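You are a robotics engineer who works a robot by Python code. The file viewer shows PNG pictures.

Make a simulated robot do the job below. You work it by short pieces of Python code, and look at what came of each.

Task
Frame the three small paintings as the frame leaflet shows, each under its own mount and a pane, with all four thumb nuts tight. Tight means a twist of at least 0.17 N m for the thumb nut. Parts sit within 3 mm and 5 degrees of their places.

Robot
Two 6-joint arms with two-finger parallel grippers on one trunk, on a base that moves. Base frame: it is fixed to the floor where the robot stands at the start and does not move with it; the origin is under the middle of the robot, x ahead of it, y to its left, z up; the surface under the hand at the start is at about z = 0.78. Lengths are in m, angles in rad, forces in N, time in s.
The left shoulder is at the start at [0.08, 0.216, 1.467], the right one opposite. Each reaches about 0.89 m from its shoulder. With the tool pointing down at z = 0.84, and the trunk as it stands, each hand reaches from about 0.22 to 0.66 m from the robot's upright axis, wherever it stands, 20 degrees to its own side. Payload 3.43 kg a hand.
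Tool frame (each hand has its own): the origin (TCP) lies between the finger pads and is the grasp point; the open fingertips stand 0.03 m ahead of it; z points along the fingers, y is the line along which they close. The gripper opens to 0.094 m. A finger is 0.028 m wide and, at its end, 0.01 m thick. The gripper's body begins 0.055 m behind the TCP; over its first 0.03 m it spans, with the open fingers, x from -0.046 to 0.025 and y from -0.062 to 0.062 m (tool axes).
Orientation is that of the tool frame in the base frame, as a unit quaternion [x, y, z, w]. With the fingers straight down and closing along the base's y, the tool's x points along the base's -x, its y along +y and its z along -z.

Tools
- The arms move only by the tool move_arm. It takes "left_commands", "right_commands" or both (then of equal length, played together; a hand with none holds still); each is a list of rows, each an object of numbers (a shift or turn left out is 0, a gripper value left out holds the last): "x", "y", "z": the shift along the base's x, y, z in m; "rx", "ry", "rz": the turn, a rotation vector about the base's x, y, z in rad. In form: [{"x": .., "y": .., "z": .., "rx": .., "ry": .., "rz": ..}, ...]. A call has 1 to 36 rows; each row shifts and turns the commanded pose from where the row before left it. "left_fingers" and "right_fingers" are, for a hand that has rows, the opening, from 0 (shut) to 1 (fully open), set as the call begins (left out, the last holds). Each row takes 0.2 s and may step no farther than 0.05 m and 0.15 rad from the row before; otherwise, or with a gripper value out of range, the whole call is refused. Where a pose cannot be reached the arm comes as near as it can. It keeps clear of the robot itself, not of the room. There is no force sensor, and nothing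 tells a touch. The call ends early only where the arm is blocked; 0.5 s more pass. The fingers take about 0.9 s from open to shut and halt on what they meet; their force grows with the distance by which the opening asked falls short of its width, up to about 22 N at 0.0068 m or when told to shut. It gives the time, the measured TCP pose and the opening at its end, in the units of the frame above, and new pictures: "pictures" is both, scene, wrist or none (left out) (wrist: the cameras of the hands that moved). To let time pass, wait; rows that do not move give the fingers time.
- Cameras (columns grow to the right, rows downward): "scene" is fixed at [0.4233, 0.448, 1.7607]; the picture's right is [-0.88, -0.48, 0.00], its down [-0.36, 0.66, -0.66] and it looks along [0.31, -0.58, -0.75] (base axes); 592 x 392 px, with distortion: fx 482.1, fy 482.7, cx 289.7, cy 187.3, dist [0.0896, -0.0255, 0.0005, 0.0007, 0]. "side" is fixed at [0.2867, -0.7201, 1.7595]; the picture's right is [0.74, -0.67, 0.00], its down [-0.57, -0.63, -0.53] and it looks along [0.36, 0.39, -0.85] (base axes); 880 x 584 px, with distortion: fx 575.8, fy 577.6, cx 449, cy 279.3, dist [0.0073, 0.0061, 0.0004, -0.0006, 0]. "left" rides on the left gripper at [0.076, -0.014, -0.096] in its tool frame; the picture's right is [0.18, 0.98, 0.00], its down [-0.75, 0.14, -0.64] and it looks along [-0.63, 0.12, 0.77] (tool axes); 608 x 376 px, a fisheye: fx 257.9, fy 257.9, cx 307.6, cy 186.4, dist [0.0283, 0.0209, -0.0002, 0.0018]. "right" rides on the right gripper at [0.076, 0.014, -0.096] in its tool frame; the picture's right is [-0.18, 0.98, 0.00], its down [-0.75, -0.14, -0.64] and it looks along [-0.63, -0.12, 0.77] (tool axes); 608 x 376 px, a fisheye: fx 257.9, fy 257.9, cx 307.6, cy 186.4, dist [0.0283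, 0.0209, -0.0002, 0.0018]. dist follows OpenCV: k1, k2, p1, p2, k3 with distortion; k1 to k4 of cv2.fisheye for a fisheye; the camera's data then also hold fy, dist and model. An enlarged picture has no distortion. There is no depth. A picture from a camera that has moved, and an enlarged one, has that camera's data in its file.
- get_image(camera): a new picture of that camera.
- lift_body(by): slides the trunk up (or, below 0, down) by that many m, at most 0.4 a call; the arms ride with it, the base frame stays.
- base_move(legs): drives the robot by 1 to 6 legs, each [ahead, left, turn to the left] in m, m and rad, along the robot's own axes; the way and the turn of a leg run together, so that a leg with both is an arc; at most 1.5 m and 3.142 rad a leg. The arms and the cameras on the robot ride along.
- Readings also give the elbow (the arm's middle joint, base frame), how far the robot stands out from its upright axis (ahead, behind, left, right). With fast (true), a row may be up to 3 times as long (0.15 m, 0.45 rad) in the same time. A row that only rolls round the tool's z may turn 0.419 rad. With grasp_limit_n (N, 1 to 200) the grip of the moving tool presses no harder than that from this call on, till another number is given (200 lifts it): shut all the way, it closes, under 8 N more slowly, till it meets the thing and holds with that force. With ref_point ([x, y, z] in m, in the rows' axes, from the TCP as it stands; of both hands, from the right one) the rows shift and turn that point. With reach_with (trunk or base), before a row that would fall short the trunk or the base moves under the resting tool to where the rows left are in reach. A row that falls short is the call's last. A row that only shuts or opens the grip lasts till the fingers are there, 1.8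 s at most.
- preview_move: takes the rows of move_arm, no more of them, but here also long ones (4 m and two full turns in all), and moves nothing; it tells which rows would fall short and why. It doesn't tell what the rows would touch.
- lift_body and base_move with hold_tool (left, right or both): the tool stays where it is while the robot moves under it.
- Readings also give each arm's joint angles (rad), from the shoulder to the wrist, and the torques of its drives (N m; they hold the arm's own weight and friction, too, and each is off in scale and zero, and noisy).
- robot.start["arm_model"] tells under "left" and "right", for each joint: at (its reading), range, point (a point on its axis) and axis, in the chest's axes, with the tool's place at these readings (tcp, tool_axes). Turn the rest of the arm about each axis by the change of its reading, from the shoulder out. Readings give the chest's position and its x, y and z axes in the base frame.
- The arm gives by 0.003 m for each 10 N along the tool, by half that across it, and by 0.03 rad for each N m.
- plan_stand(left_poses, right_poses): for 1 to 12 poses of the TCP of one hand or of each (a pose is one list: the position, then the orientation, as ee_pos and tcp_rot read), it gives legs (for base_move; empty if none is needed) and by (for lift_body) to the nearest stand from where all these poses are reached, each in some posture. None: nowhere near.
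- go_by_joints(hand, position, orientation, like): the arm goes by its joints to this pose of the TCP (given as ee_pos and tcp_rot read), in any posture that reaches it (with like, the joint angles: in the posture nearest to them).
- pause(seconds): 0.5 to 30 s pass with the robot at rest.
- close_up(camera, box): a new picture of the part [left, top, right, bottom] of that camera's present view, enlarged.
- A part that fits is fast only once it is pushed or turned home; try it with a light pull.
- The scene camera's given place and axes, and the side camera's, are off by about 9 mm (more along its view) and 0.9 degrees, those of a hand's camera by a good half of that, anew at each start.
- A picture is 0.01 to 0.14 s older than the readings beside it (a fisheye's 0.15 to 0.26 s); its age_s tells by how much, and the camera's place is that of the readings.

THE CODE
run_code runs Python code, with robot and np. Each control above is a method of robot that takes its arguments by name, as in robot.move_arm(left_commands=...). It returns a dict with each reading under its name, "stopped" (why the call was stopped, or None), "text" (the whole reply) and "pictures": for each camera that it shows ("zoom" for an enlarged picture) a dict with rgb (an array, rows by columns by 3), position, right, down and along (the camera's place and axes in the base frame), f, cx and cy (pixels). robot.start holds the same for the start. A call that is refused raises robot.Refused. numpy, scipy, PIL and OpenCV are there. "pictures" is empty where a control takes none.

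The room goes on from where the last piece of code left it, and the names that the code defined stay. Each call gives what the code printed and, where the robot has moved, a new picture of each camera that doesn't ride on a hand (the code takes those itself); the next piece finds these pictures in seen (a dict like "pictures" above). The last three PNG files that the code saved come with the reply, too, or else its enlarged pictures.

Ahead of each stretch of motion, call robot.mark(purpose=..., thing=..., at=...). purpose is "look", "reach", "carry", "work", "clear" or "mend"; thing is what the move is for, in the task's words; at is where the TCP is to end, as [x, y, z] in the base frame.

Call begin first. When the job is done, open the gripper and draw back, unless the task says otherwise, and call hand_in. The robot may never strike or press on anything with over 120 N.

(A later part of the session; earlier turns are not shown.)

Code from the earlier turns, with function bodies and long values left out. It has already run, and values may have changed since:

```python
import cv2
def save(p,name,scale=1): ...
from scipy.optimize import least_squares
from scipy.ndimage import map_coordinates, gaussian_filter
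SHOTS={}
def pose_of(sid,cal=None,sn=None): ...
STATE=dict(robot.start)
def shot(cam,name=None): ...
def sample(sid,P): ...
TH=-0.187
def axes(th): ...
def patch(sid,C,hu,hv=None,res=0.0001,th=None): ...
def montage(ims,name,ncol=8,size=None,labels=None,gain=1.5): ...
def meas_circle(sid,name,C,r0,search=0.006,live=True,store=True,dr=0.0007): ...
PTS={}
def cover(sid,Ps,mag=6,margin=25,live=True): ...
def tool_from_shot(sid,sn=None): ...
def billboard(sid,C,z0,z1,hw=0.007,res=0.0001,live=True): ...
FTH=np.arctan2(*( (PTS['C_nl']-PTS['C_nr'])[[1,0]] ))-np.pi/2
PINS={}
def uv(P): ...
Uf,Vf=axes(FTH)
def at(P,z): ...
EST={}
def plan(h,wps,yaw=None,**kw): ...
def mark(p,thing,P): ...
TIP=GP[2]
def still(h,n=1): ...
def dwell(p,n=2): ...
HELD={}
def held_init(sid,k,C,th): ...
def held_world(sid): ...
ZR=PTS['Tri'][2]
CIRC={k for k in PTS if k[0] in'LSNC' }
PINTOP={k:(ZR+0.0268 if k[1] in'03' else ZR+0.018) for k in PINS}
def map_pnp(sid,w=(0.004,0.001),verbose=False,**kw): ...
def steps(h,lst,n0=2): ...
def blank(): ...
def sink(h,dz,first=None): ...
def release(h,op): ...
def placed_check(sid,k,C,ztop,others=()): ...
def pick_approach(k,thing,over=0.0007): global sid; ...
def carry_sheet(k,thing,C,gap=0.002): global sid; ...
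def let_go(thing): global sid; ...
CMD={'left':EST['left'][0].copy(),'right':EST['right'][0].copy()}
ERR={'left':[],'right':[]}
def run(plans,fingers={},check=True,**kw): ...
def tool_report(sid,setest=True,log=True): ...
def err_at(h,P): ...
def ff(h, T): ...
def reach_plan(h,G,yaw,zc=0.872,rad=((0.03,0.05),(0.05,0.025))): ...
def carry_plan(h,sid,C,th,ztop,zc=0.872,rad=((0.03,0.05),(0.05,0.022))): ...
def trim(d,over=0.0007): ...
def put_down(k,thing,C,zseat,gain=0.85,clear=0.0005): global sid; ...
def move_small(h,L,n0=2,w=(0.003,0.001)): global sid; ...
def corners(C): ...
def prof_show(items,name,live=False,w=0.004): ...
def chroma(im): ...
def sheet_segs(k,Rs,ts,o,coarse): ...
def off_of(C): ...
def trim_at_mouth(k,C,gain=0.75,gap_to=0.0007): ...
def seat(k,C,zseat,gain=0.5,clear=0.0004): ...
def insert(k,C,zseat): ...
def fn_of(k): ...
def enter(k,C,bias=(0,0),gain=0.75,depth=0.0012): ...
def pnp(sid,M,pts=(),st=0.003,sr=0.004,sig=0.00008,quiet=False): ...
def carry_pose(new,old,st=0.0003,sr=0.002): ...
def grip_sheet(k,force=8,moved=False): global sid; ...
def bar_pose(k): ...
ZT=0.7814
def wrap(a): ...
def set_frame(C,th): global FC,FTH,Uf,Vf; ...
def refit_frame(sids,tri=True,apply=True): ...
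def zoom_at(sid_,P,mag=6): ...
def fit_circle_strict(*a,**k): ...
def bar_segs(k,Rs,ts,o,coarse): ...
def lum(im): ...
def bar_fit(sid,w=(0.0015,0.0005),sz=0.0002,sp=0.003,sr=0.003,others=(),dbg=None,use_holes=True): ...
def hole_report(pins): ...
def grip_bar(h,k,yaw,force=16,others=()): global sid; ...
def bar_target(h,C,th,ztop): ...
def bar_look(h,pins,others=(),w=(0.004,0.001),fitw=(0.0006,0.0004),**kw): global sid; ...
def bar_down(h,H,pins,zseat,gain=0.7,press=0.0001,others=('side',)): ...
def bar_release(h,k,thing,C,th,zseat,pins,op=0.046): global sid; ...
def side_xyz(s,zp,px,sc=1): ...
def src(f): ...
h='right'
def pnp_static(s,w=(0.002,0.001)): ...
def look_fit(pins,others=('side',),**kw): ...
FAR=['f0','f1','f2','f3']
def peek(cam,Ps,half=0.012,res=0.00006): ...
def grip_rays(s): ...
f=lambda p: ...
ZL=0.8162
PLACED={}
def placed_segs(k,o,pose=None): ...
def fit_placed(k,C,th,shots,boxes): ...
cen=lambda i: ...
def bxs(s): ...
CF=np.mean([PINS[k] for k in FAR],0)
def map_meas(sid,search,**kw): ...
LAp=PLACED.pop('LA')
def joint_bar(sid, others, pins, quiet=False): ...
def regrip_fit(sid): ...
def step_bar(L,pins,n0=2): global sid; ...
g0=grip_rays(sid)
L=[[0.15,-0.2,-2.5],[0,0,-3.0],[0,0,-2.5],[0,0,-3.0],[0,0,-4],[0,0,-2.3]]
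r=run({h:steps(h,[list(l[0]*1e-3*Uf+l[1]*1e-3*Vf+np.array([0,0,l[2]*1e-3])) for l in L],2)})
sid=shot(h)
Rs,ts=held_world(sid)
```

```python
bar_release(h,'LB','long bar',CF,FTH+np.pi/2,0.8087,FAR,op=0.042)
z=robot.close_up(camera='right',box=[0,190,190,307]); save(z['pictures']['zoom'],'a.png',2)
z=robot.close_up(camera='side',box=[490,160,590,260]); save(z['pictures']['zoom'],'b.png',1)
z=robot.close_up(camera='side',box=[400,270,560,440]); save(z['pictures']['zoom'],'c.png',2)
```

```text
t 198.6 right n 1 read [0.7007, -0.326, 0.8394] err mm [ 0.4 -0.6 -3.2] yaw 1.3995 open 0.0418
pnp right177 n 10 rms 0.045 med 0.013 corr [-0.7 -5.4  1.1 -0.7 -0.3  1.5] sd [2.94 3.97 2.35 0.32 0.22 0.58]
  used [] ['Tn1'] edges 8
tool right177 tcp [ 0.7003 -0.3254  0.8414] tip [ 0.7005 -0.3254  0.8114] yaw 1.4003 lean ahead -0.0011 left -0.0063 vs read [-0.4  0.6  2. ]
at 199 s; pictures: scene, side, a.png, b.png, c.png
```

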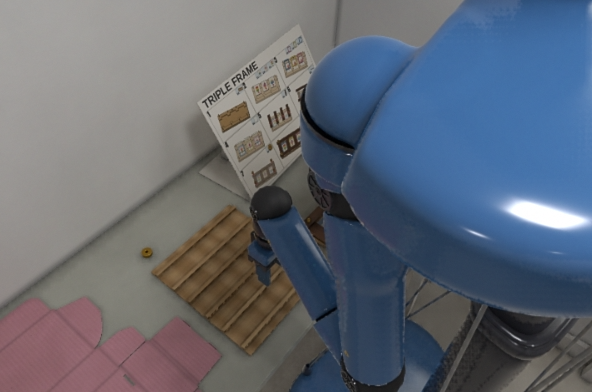

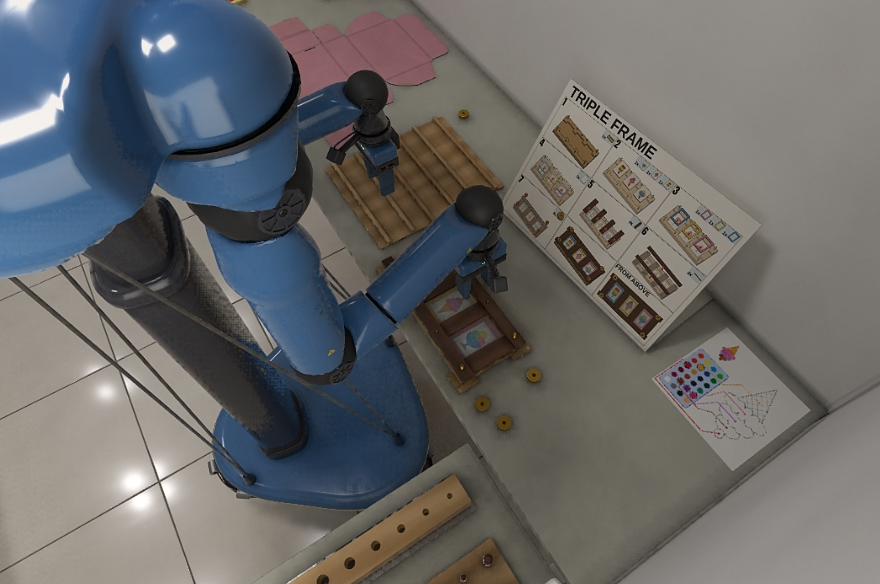

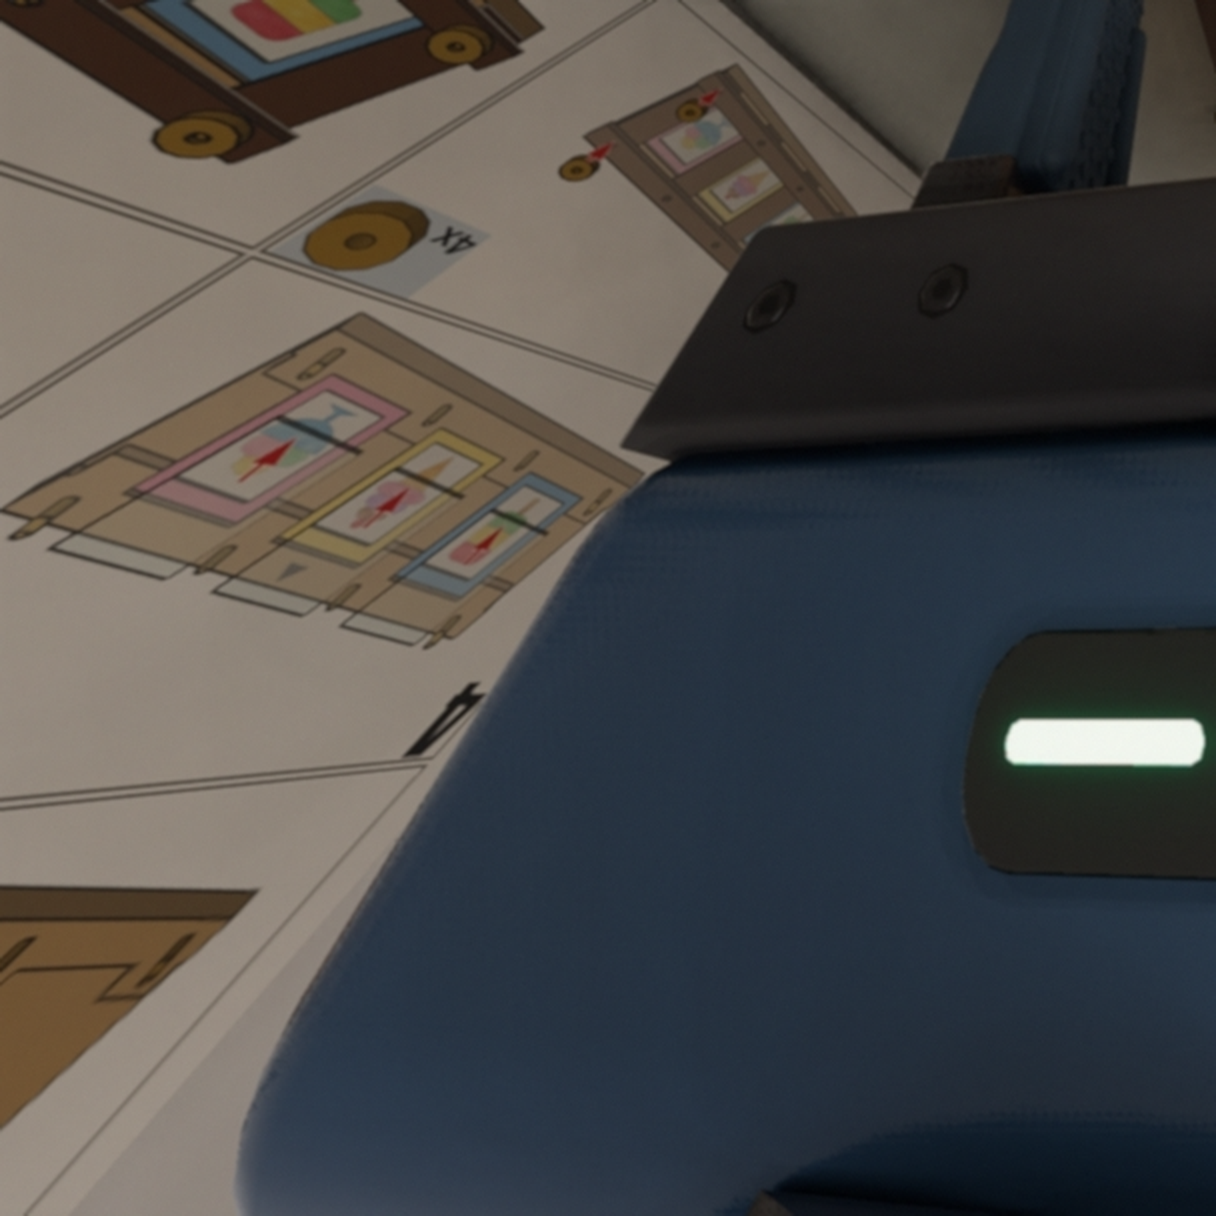

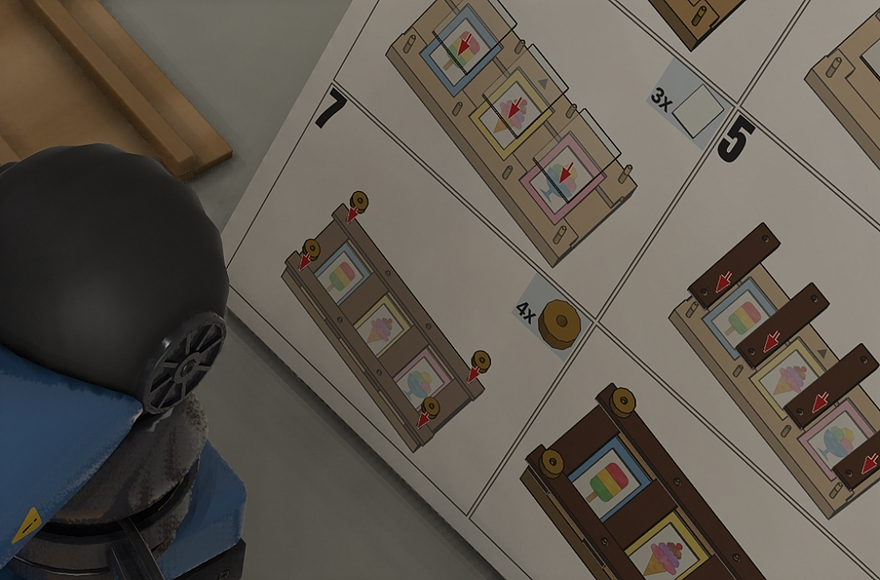

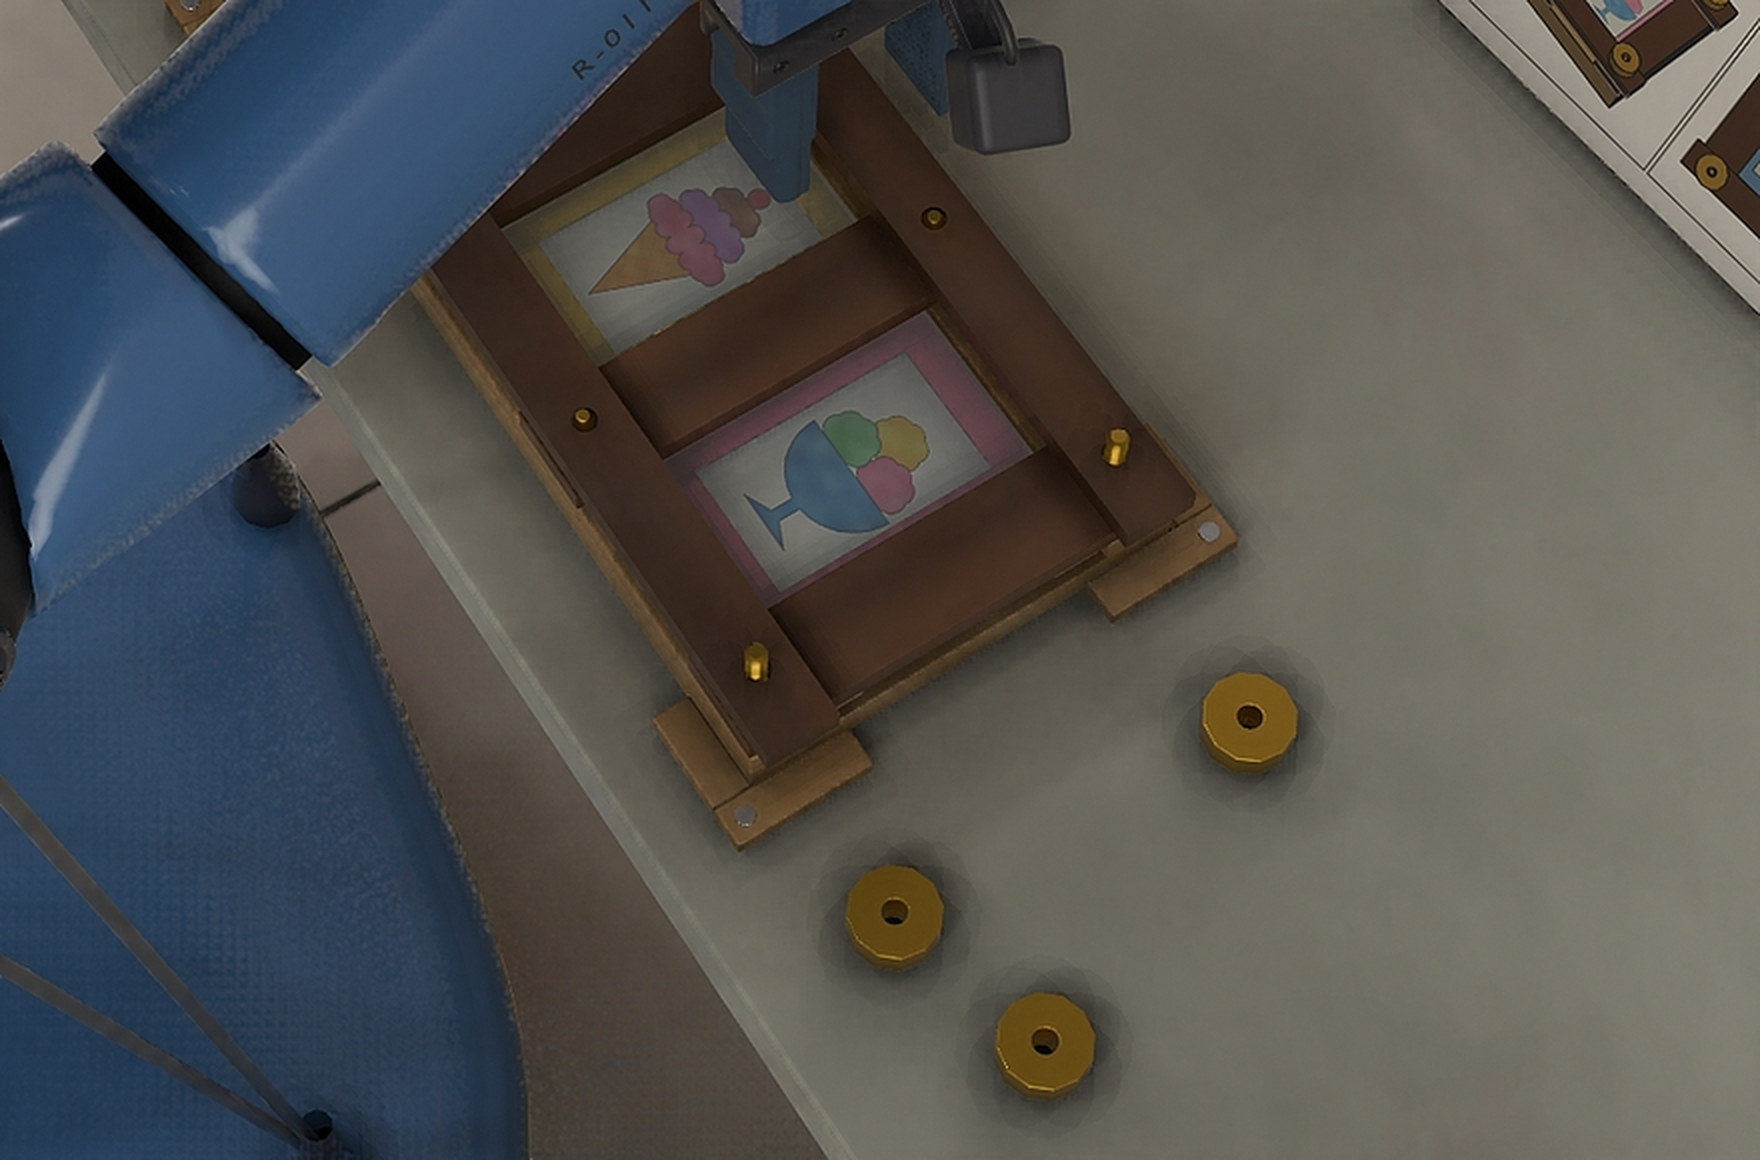

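```python
ss=shot('side'); sl=shot('left'); carry_pose(sl,'left167',0.0003,0.001)
def gold(im): return (im[...,0]-im[...,2])/(im.sum(-1)+30)
def nut_fit(s,C,search=0.002,out=None,w=0.0008):
    # centre from the bore, flats from the top outline (the sides that face away from the camera)
    X,r_,e_,v=meas_circle(s,'n',C,0.0033,search,store=False,dr=0.0004); o=pose_of(s)[1]
    cover(s,[X+0.014*np.array([np.cos(a),np.sin(a),0]) for a in np.arange(8)*np.pi/4],margin=5)
    a0=np.arctan2(*(X-o)[1::-1]); an=a0+np.linspace(-1.25,1.25,150); rr=np.arange(0.011,0.0145,0.00002)
    P=X+rr[None,:,None]*np.stack([np.cos(an),np.sin(an),0*an],1)[:,None,:]
    im=sample(s,P); g=np.gradient(gaussian_filter(gold(im),(0.7,5)),axis=1); R_=rr[g.argmin(1)]
    best=min((least_squares(lambda x:(x[0]/np.cos((an-x[1]+np.pi/12)%(np.pi/6)-np.pi/12)+x[2]*np.cos(an-a0)+x[3]*np.sin(an-a0)-R_)*1e4,[0.0123,p,0,0],loss='cauchy',f_scale=0.4,x_scale=[1e-3,0.1,1e-3,1e-3]) for p in np.arange(6)*np.pi/36),key=lambda s:s.cost)
    x=best.x; print(s,'centre shift',np.round((X-C)*1e3,2),'bore r %.2f e %.2f apothem %.2f flat normal %.3f off %.2f %.2f res %.3f'%(r_*1e3,e_*1e3,x[0]*1e3,x[1]%(np.pi/6),x[2]*1e3,x[3]*1e3,np.median(np.abs(best.fun))*0.1))
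    if out is not None:
        im,Pp=patch(s,X,0.017,res=0.00008); im=im.copy(); U,V=axes(TH); n=im.shape[0]//2
        for a in x[1]+np.pi/12+np.arange(12)*np.pi/6:
            d=x[0]/np.cos(np.pi/12)*np.array([np.cos(a),np.sin(a),0]); cv2.circle(im,(int(round(n-d@V/0.00008)),int(round(n-d@U/0.00008))),2,(0,255,0),-1)
        out.append(im)
    return X,x[1]%(np.pi/6)
ims=[]; NUT={k:nut_fit(ss,PTS[k],out=ims) for k in('N1','N2','N3','N4')}
montage(ims,'a.png',4,gain=1.8)
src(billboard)
```

```text
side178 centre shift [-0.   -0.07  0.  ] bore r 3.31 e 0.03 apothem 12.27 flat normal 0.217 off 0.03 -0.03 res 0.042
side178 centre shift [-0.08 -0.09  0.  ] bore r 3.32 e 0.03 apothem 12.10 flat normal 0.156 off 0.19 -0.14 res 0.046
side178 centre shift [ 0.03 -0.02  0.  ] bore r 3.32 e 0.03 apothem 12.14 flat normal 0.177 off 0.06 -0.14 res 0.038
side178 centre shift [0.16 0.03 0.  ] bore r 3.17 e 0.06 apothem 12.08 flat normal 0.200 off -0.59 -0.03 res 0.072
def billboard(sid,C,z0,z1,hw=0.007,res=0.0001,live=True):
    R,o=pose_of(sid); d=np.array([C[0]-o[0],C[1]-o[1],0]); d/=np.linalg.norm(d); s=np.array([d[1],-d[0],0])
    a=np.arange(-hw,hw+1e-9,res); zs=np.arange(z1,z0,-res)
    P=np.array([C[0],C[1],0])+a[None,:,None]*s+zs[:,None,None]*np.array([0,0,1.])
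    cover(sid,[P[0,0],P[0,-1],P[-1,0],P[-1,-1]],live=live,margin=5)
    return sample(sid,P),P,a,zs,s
at 199 s; pictures: a.png
```

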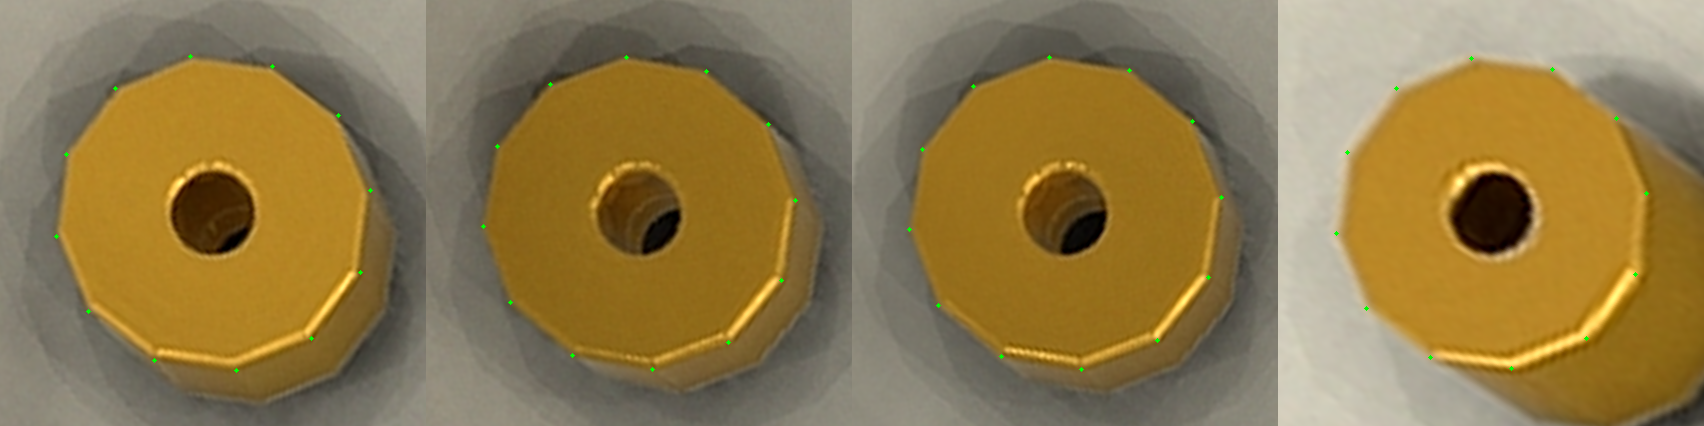

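```python
ims=[]
for s,k in((sl,'f0'),(sl,'n0'),(ss,'n3')):
    im,P,a,zs,sv=billboard(s,PINS[k],0.812,0.832,hw=0.005,res=0.00003); ims.append(im)
    m=(zs>0.8165)&(zs<0.8245); g=im[m][:,np.abs(a)<0.0008].mean((1,2)); g=g-gaussian_filter(g,40); F=np.abs(np.fft.rfft(g*np.hanning(len(g)),8192)); fr=np.fft.rfftfreq(8192,0.03); ok=(fr>0.3)&(fr<2); print(k,'pitch mm',1/fr[ok][F[ok].argmax()])
im=patch(ss,PTS['N2'],0.006,res=0.00002)[0]; ims.append(im*1.5)
montage(ims,'a.png',4,gain=1.4)
print(STATE['right_joint angles'], robot.start['arm_model']['right'])
```

```text
f0 pitch mm 2.507755102040816
n0 pitch mm 1.0113580246913578
n3 pitch mm 3.3210810810810805
[-0.353, -0.117, 0.0, 1.974, -0.002, -1.855, -1.388] {'at': [0.44488, 0.31905, 0.0, 1.68616, 0.0, -2.00521, -0.44471], 'range': [[-1.8675, 1.8675], [-1.15192, 2.16421], [0.0, 0.0], [0.03491, 2.56563], [-2.86234, 2.86234], [-2.00713, 2.00713], [-3.00197, 3.00197]], 'point': [[0.0796, -0.2156, 0.1021], [0.0796, -0.2156, 0.0002], [0.1104, -0.2303, -0.103], [0.2141, -0.2797, -0.3323], [0.3113, -0.326, -0.323], [0.4881, -0.4103, -0.2321], [0.4882, -0.4103, -0.3021]], 'axis': [[0.0003, 0.0, -1.0], [-0.4303, -0.9027, -0.0001], [0.0, 0.0, 0.0], [-0.4303, -0.9027, -0.0001], [0.8187, -0.3903, 0.4212], [-0.4303, -0.9027, -0.0001], [0.0003, -0.0001, -1.0]], 'slides': [False, False, False, False, False, False, False], 'tcp': [0.4882, -0.4103, -0.4371], 'tool_axes': [[-1.0, 0.0001, -0.0003], [0.0001, 1.0, -0.0001], [0.0003, -0.0001, -1.0]]}
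at 199 s; pictures: none, as the robot has not moved
```

```python
print([i.shape for i in ims])
montage(ims,'d.png',4,gain=1.4)
```

```text
[(667, 334, 3), (667, 334, 3), (667, 334, 3), (601, 601, 3)]
at 199 s; pictures: none, as the robot has not moved
```

View /workdir/runs/start0/d.png

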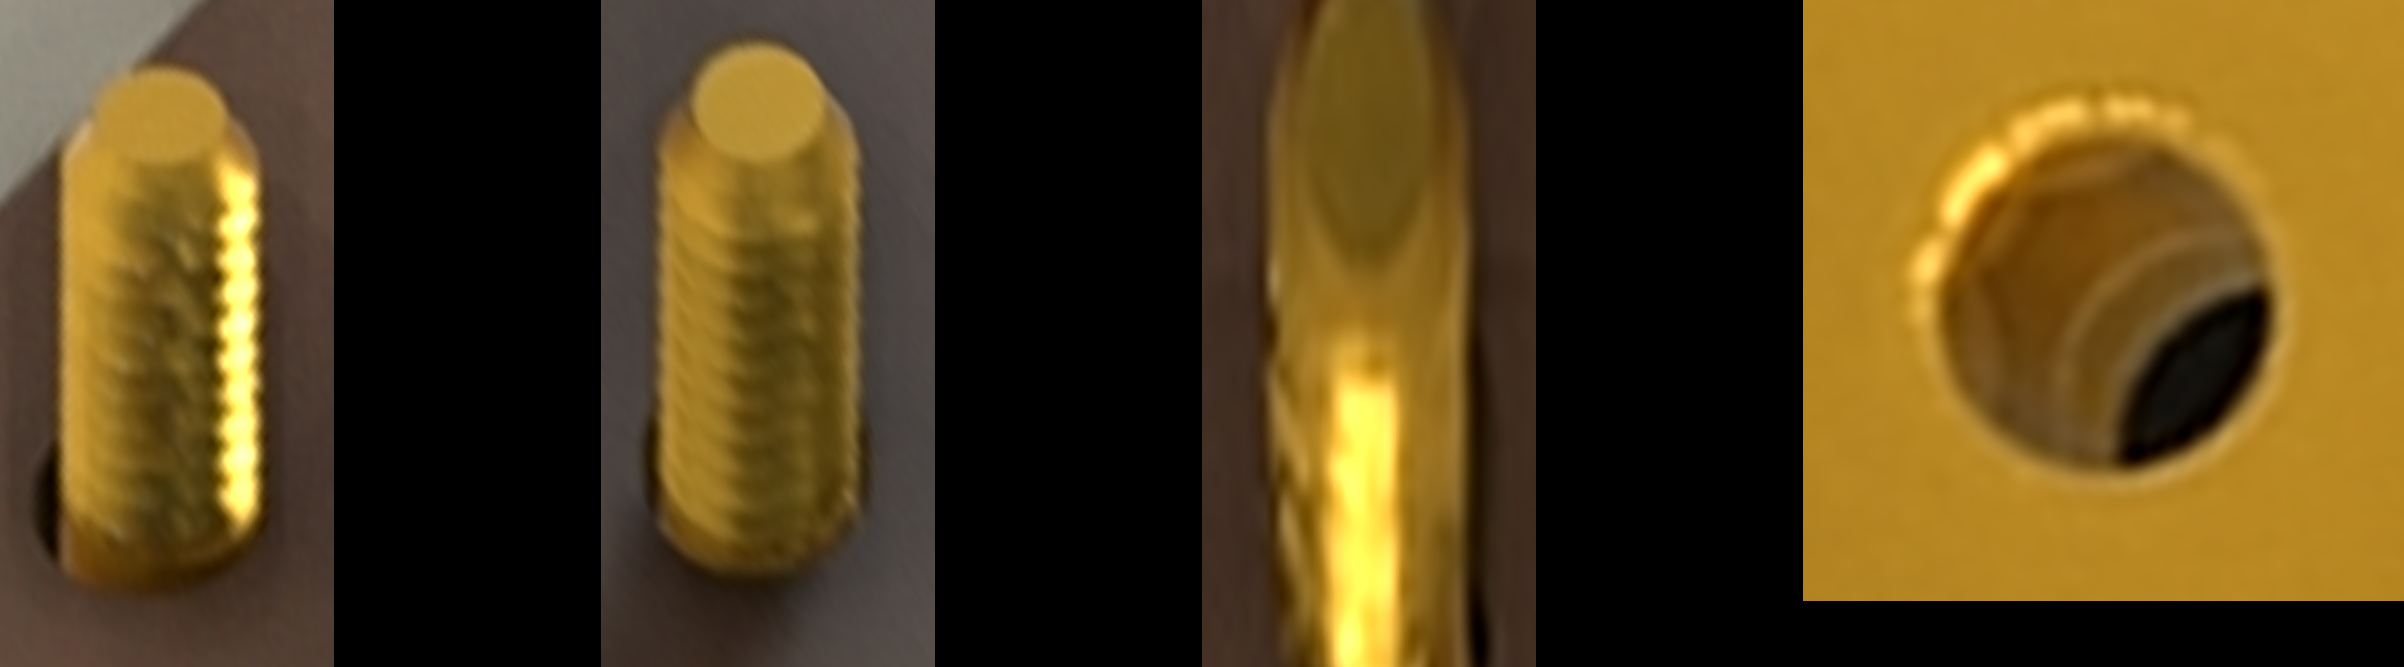

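```python
for e in ERR['right'][-9:]: print(np.round(e[0],3),np.round(e[1]*1e3,1))
h='right'; cN,aN=NUT['N1']; yN=aN+4*np.pi/6; p0=EST[h][0].copy()
G=ff(h,at(cN,ZT+0.003+TIP)); print(G,yN,uv(G),err_at(h,G))
mark('reach','thumb nut',G)
pl=dwell(plan(h,[at(p0,0.876),at(G,0.876),G],yN,rad=[(0.02,0.03),(0.028,0.022)],s0=0.008,s1=0.004,yspan=(0.12,0.74)))
Q=p0+np.cumsum(pl[0],0); print(np.c_[[uv(q) for q in Q],Q[:,2]-TIP,EST[h][1]+np.cumsum(pl[1])].round(3))
r=run({h:pl},{h:0.038})
sid=shot(h); map_pnp(sid); tool_report(sid); print((EST[h][0]-cN)@np.array(axes(yN)).T*1e3, r['right_joint angles'])
save(SHOTS[sid]['pic'],'a.png',2)
```

```text
[ 0.623 -0.44   0.833] [-1.5  2.3  1.6]
[ 0.753 -0.375  0.814] [-2.6  1.3  1.3]
[ 0.754 -0.375  0.814] [-1.8  1.1  1.1]
[ 0.589 -0.307  0.866] [-1.9  1.6  2.1]
[ 0.59  -0.308  0.841] [-1.3  0.8  1.9]
[ 0.815 -0.363  0.814] [-2.   1.5  0.6]
[ 0.815 -0.363  0.814] [-2.3  1.2  0.4]
[ 0.7   -0.326  0.865] [-1.2  0.7  1.8]
[ 0.7   -0.325  0.841] [-1.   1.2  1. ]
[ 0.6605 -0.5201  0.8138] 2.3117614463216745 [ 0.7456 -0.3882] [-0.0015  0.0018  0.0016]
[[ 0.749 -0.19   0.822  1.4  ]
 [ 0.749 -0.197  0.841  1.4  ]
 [ 0.748 -0.226  0.846  1.513]
 [ 0.748 -0.249  0.846  1.639]
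 [ 0.748 -0.269  0.846  1.766]
 [ 0.747 -0.289  0.846  1.892]
 [ 0.747 -0.308  0.846  2.019]
 [ 0.747 -0.329  0.846  2.145]
 [ 0.746 -0.357  0.846  2.272]
 [ 0.746 -0.387  0.833  2.312]
 [ 0.746 -0.388  0.81   2.312]
 [ 0.746 -0.388  0.797  2.312]
 [ 0.746 -0.388  0.789  2.312]
 [ 0.746 -0.388  0.784  2.312]
 [ 0.746 -0.388  0.784  2.312]
 [ 0.746 -0.388  0.784  2.312]]
t 201.9 right n 16 read [0.6615, -0.5211, 0.8136] err mm [ 1.  -1.  -0.2] yaw 2.3181 open 0.0382
pnp right180 n 4 rms 0.001 med 0.001 corr [ 0.  -0.   0.1 -1.4  0.   1.1] sd [2.48 2.14 1.56 0.11 0.19 0.29]
  used [] ['N1', 'N3'] edges 0
tool right180 tcp [ 0.6617 -0.5203  0.8151] tip [ 0.6616 -0.5203  0.7852] yaw 2.3172 lean ahead 0.0003 left 0.0002 vs read [0.2 0.8 1.5]
[-1.7854 -0.6427] [0.274, -0.065, 0.0, 1.84, 0.0, -1.777, -2.932]
at 202 s; pictures: scene, side, a.png
```

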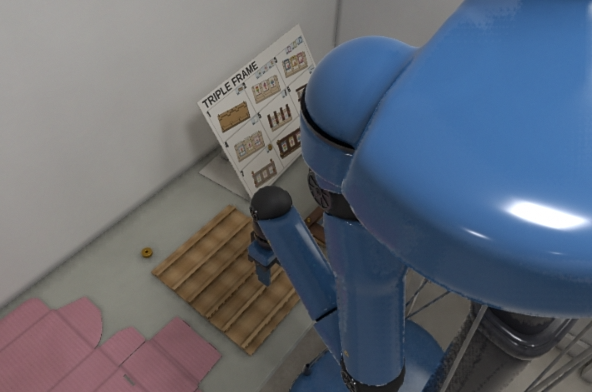

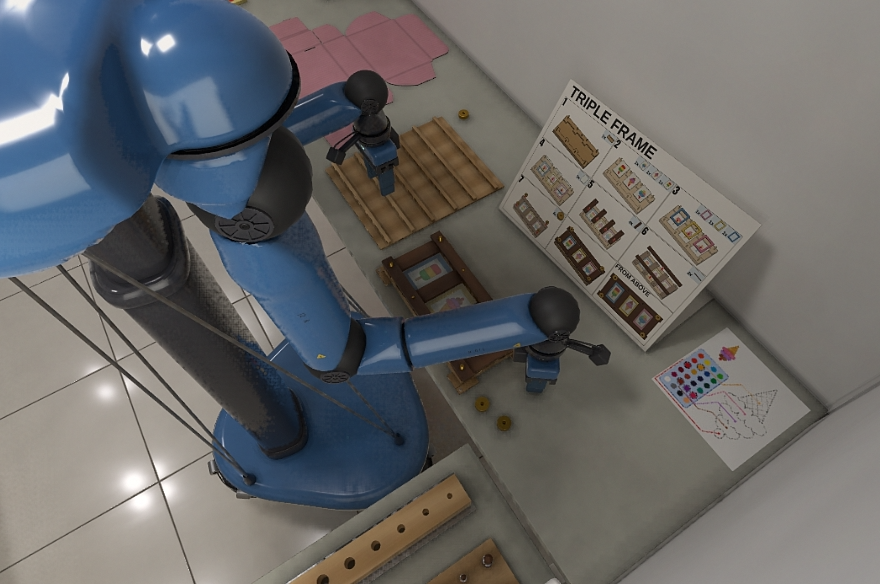

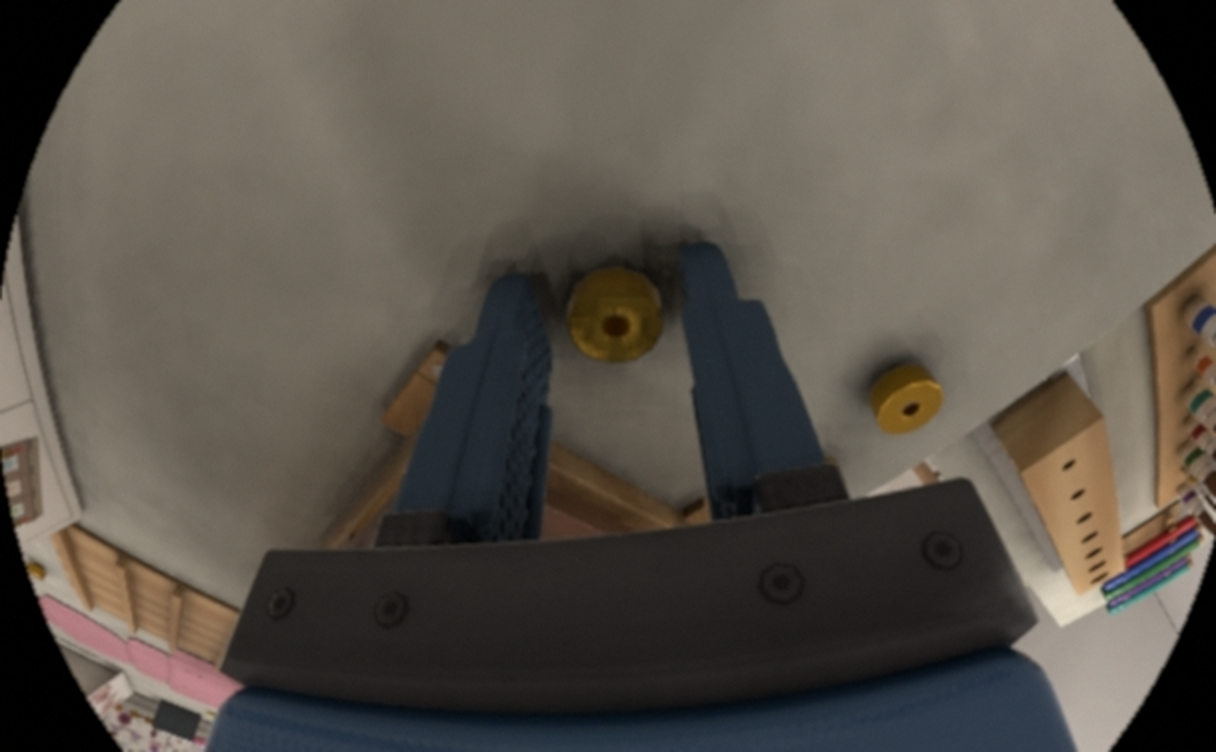

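```python
print(ERR[h][-1], CMD[h])
d=at(cN,ZT+0.0032+TIP)-EST[h][0]
r=run({h:steps(h,[list(d)],2)})
sid=shot(h); map_pnp(sid,w=(0.003,0.001)); tool_report(sid); print((EST[h][0]-cN)@np.array(axes(yN)).T*1e3, r['right_joint angles'])
X,r_,e_,v=meas_circle(sid,'n',cN,0.0033,0.001,store=False,dr=0.0004); print(r_,e_)
montage([v,patch(sid,cN,0.022,res=0.00006,th=yN)[0]],'a.png',gain=2)
```

```text
(array([ 0.6616, -0.5203,  0.8151]), array([0.0002, 0.0009, 0.0024])) [ 0.6615 -0.5212  0.8128]
t 202.6 right n 3 read [0.657, -0.5198, 0.8131] err mm [-3.  -0.4 -1.5] yaw 2.3181 open 0.0382
pnp right181 n 4 rms 0.007 med 0.004 corr [ 0.2 -0.8  1.2 -1.3  1.5  0.3] sd [2.5  2.33 1.67 0.11 0.19 0.3 ]
  used [] ['N1', 'N3'] edges 0
tool right181 tcp [ 0.6586 -0.5192  0.8145] tip [ 0.6586 -0.5191  0.7845] yaw 2.3166 lean ahead 0.0012 left -0.0002 vs read [1.6 0.6 1.4]
[1.1603 0.796 ] [0.278, -0.072, 0.0, 1.847, 0.0, -1.775, -2.936]
0.0033094423592428565 3.261425238271123e-05
at 203 s; pictures: scene, side, a.png
```

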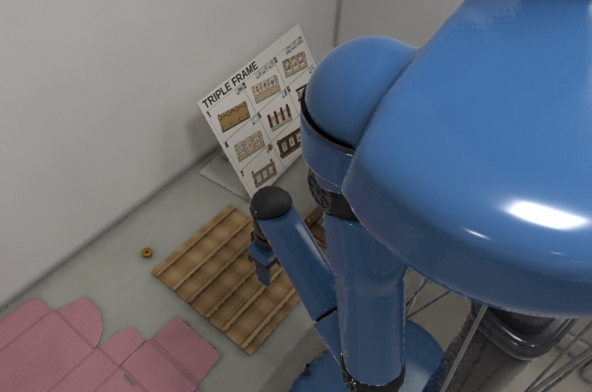

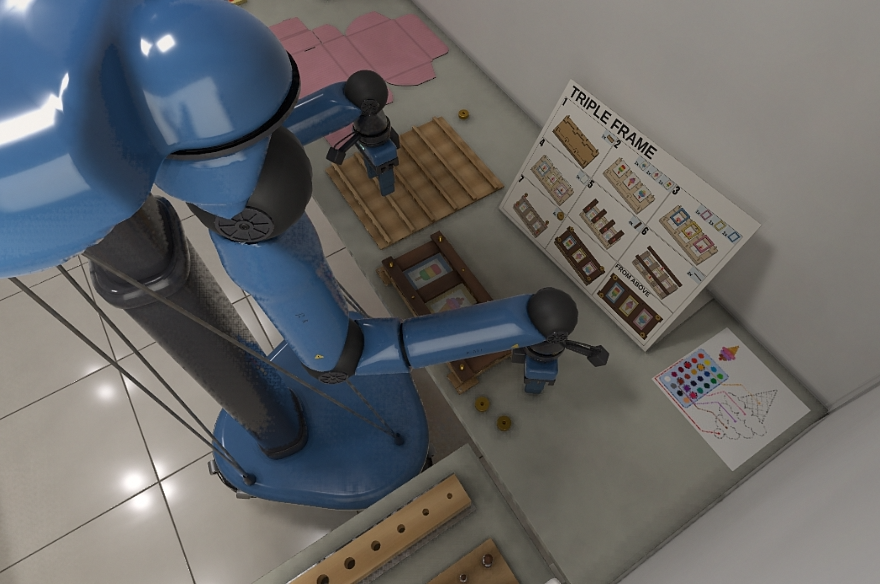

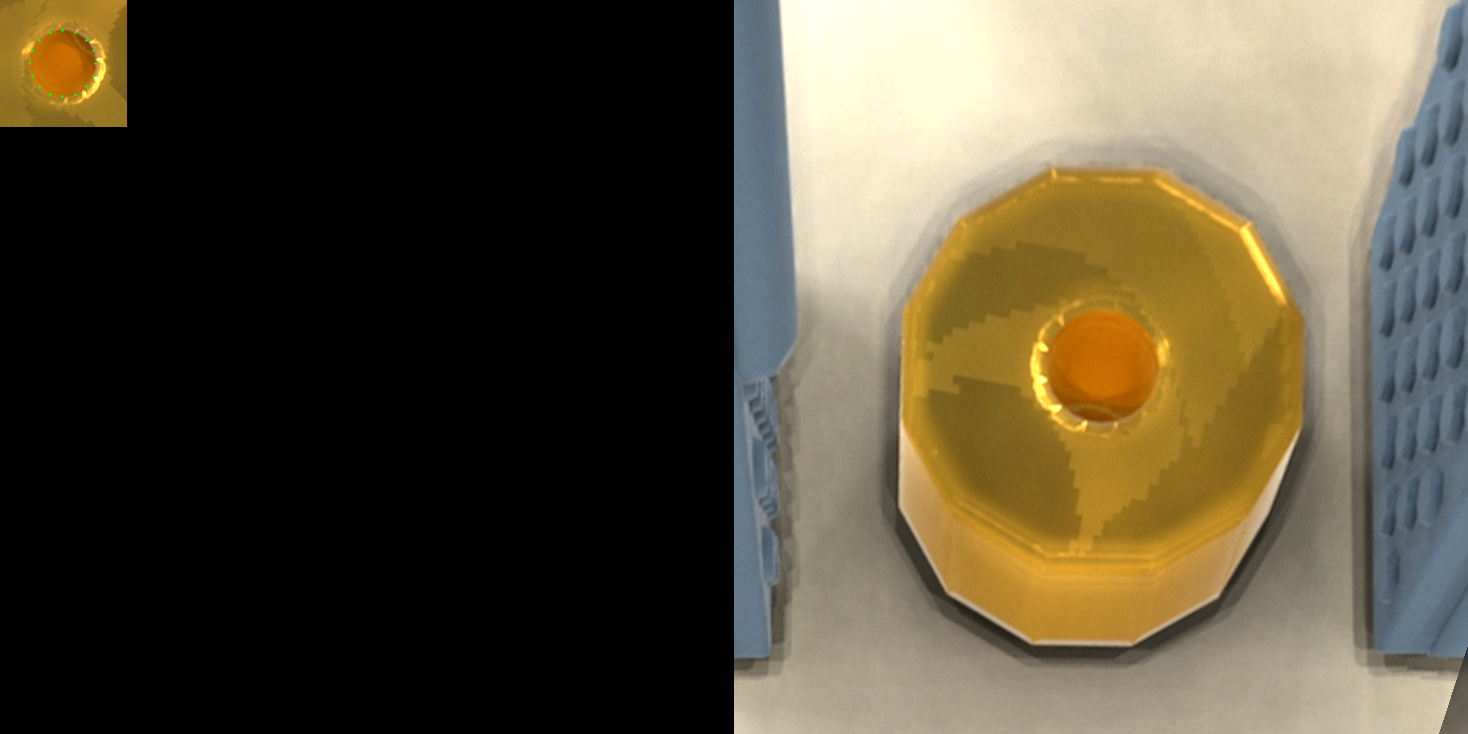

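```python
d=at(cN,EST[h][0][2])-EST[h][0]
r=run({h:steps(h,[list(d*0.9)],2)})
sid=shot(h); map_pnp(sid,w=(0.003,0.001)); tool_report(sid); print((EST[h][0]-cN)@np.array(axes(yN)).T*1e3, r['right_joint angles'],ERR[h][-1]); blank()
```

```text
t 203.3 right n 3 read [0.6603, -0.5219, 0.8127] err mm [ 0.5 -2.5 -1.8] yaw 2.3181 open 0.0382
pnp right182 n 4 rms 0.003 med 0.001 corr [ 0.1 -0.2  0.4 -1.  -0.2  0.6] sd [2.48 2.16 1.57 0.11 0.19 0.29]
  used [] ['N1', 'N3'] edges 0
tool right182 tcp [ 0.6605 -0.5198  0.8144] tip [ 0.6605 -0.5197  0.7844] yaw 2.3168 lean ahead 0.0009 left -0.0001 vs read [0.2 2.1 1.7]
[-0.5626 -0.1701] [0.274, -0.068, 0.0, 1.841, 0.0, -1.775, -2.932] (array([ 0.6605, -0.5197,  0.8144]), array([-0.0006,  0.0009,  0.0022]))
at 203 s; pictures: scene, side, z.png
```

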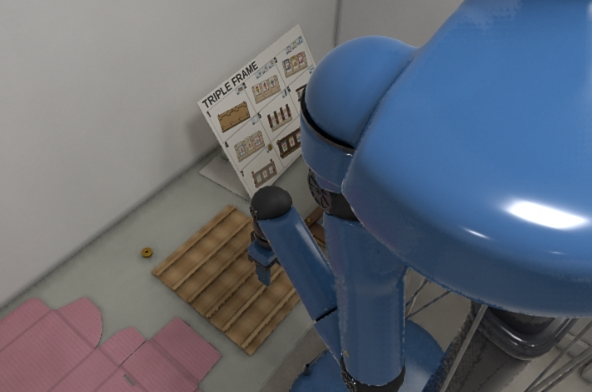

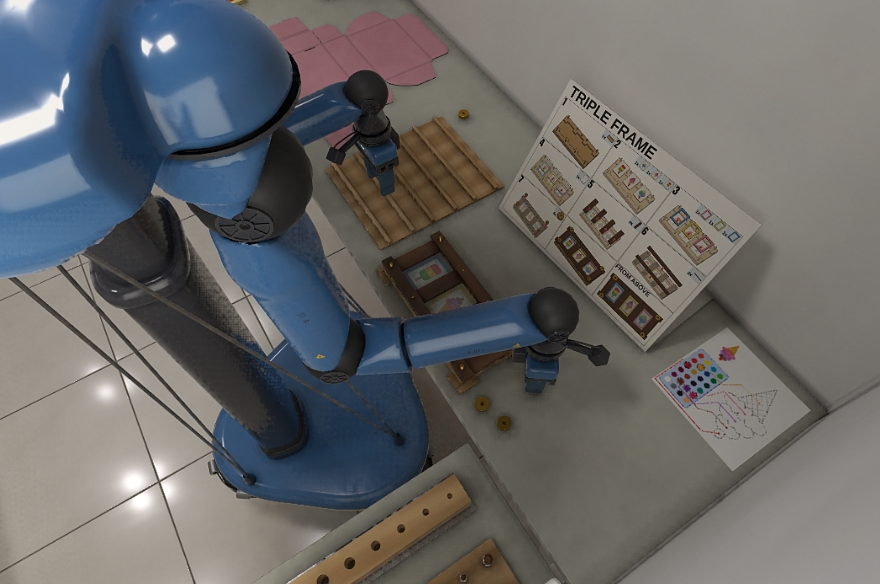

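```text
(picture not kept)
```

```python
NT=0.0124; NH={}
def nut_in_tool(s,ztool=None,zworld=None,search=0.0015,show=None):
    # the bore's centre in the tool frame, from the ray through it and a known height
    h_=SHOTS[s]['cam']; R,t=tool_from_shot(s); o=pose_of(s)[1]
    C=t+R@NH[h_] if h_ in NH else t+R@np.array([0,0,t[2]-zworld])
    if zworld is not None: C=at(C,zworld)
    X,r_,e_,v=meas_circle(s,'n',C,0.0033,search,store=False,dr=0.0003)
    L=R.T@(X-t); print('  nut in tool',np.round(L*1e3,2),'r %.2f e %.2f'%(r_*1e3,e_*1e3))
    if show is not None: show.append(patch(s,X,0.018,res=0.00006,th=EST[h_][1])[0])
    return L
def grip_nut(h,k,force=12):
    global sid
    old=sid; r=run({h:still(h)},{h:0.0},grasp_limit_n=force); CIRC.discard(k); NH.pop(h,None)
    sid=shot(h); carry_pose(sid,old,0.0003,0.002); map_pnp(sid,w=(0.002,0.001)); tool_report(sid)
    ims=[]; NH[h]=nut_in_tool(sid,zworld=0.7938,show=ims); montage(ims,'a.png',gain=1.8); print(r[h+'_joint torques'])
    R,t=tool_from_shot(sid); HELD.clear(); HELD.update(hand=h,dims=(0.012,0.012,NT)); held_init(sid,k,t+R@NH[h],EST[h][1])
grip_nut(h,'N1')
```

```text
t 204.7 right n 1 read [0.662, -0.5205, 0.8126] err mm [ 1.5 -0.8 -1.8] yaw 2.3181 open 0.0238
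pnp right183 n 4 rms 0.009 med 0.006 corr [ 1.  -1.3  0.5 -0.1 -0.   1.7] sd [1.85 1.62 1.32 0.11 0.14 0.12]
  used [] ['C_fr', 'N3'] edges 0
tool right183 tcp [ 0.6605 -0.5197  0.8142] tip [ 0.6605 -0.5196  0.7842] yaw 2.3164 lean ahead 0.0006 left -0.0007 vs read [-1.5  0.8  1.6]
  nut in tool [-1.01 -0.08 20.38] r 3.33 e 0.04
[1.02, 9.19, -1.18, 7.08, -0.14, -0.01, 0.06]
at 205 s; pictures: scene, side, a.png
```

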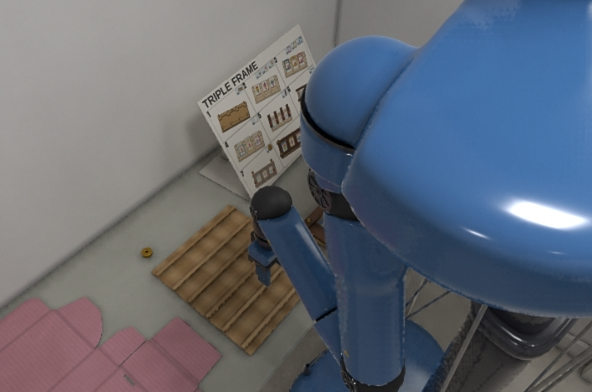

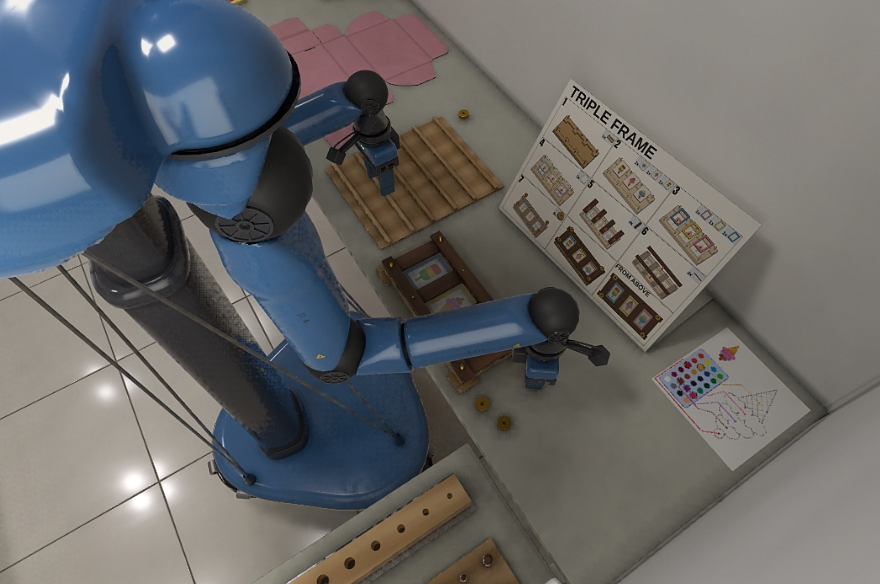

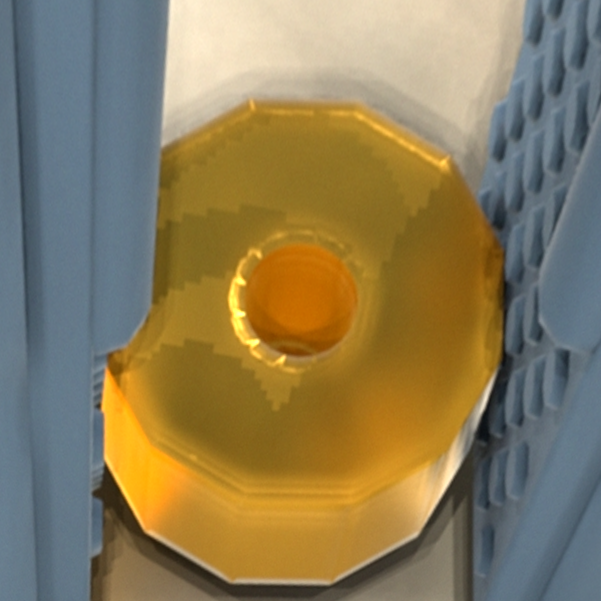

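```python
SHO={'right':np.array([0.3892,-0.3288,0]),'left':np.array([0.3862+0.0796*0.9426+0.2156*0.3339,-0.099-0.0796*0.3339+0.2156*0.9426,0])}
def yaw_for(h,P,j7): d=P-SHO[h]; return np.arctan2(d[1],d[0])-j7
def nut_target(h,k,zbot,yaw):
    U,V=axes(yaw); L=NH[h]; return at(PINS[k],zbot+NT+L[2])+L[0]*U-L[1]*V
def nut_report(k,s=None):
    R,t=tool_from_shot(s or sid); L=NH[SHOTS[s or sid]['cam']]; B=t+R@(L+[0,0,NT]); d=B-PINS[k]
    print('  nut over %s: du %.2f dv %.2f, underside %.2f over the tip, %.2f over the bar'%(k,d@Uf*1e3,d@Vf*1e3,(B[2]-PINTOP[k])*1e3,(B[2]-ZL)*1e3)); return np.array([d@Uf,d@Vf,B[2]-PINTOP[k]])*1e3
# landmarks for the nuts: the far bar's edges, the pin tops
ss=shot('side'); PLACED['LA']=LAp
pinb=[(PINS[k],0,0.003,0.003,ZR,PINTOP[k]) for k in PINS]
TOPSET=set(PINS); TOPSET.discard('f3')
y3=yaw_for(h,PINS['f3'],-2.93); T=ff(h,nut_target(h,'f3',PINTOP['f3']+0.003,y3)); p0=EST[h][0].copy(); print(y3,T,err_at(h,T))
mark('carry','thumb nut',at(T,ZL+NT+0.0204))
pl=dwell(plan(h,[at(p0,0.875),at(T,0.875),T],y3,rad=[(0.03,0.03),(0.025,0.009)],s0=0.006,s1=0.002,yspan=(0.2,0.8)))
Q=p0+np.cumsum(pl[0],0); print(np.c_[[uv(q) for q in Q],Q[:,2]-0.0328].round(3))
r=run({h:pl}); print(r[h+'_joint angles'],r[h+'_joint torques'])
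sid=shot(h); dbg=[]; map_pnp(sid,verbose=True); tool_report(sid); e=nut_report('f3')
save(SHOTS[sid]['pic'],'a.png',2)
```

```text
2.5327050275487792 [ 0.6796 -0.451   0.8645] [-0.0012  0.0014  0.0015]
[[ 0.746 -0.388  0.789]
 [ 0.746 -0.388  0.805]
 [ 0.746 -0.382  0.833]
 [ 0.748 -0.354  0.842]
 [ 0.75  -0.336  0.842]
 [ 0.751 -0.325  0.84 ]
 [ 0.751 -0.319  0.838]
 [ 0.752 -0.317  0.834]
 [ 0.752 -0.317  0.832]
 [ 0.752 -0.317  0.832]
 [ 0.752 -0.317  0.832]]
t 206.9 right n 11 read [0.6794, -0.4513, 0.864] err mm [-0.2 -0.3 -0.5] yaw 2.5322 open 0.0238
[0.058, -0.094, 0.0, 2.026, 0.0, -1.932, -2.93] [1.4, 7.98, -1.18, 7.43, -0.13, -0.08, 0.05]
pnp right185 n 10 rms 0.052 med 0.015 corr [ 0.5 -2.  -0.6 -1.4  0.3  0.9] sd [0.78 1.3  0.4  0.09 0.09 0.13]
  used [] ['C_fl', 'C_fr', 'N2', 'N3', 'Tf2'] edges 0
[ 0.03  0.01  0.01  0.13  0.01 -0.05 -0.04 -0.   -0.01 -0.09  0.  ]
tool right185 tcp [ 0.6789 -0.4503  0.8646] tip [ 0.679  -0.4503  0.8346] yaw 2.5316 lean ahead -0.0043 left -0.0014 vs read [-0.5  1.   0.6]
  nut over f3: du 0.14 dv 0.37, underside 3.47 over the tip, 15.59 over the bar
at 207 s; pictures: scene, side, a.png
```

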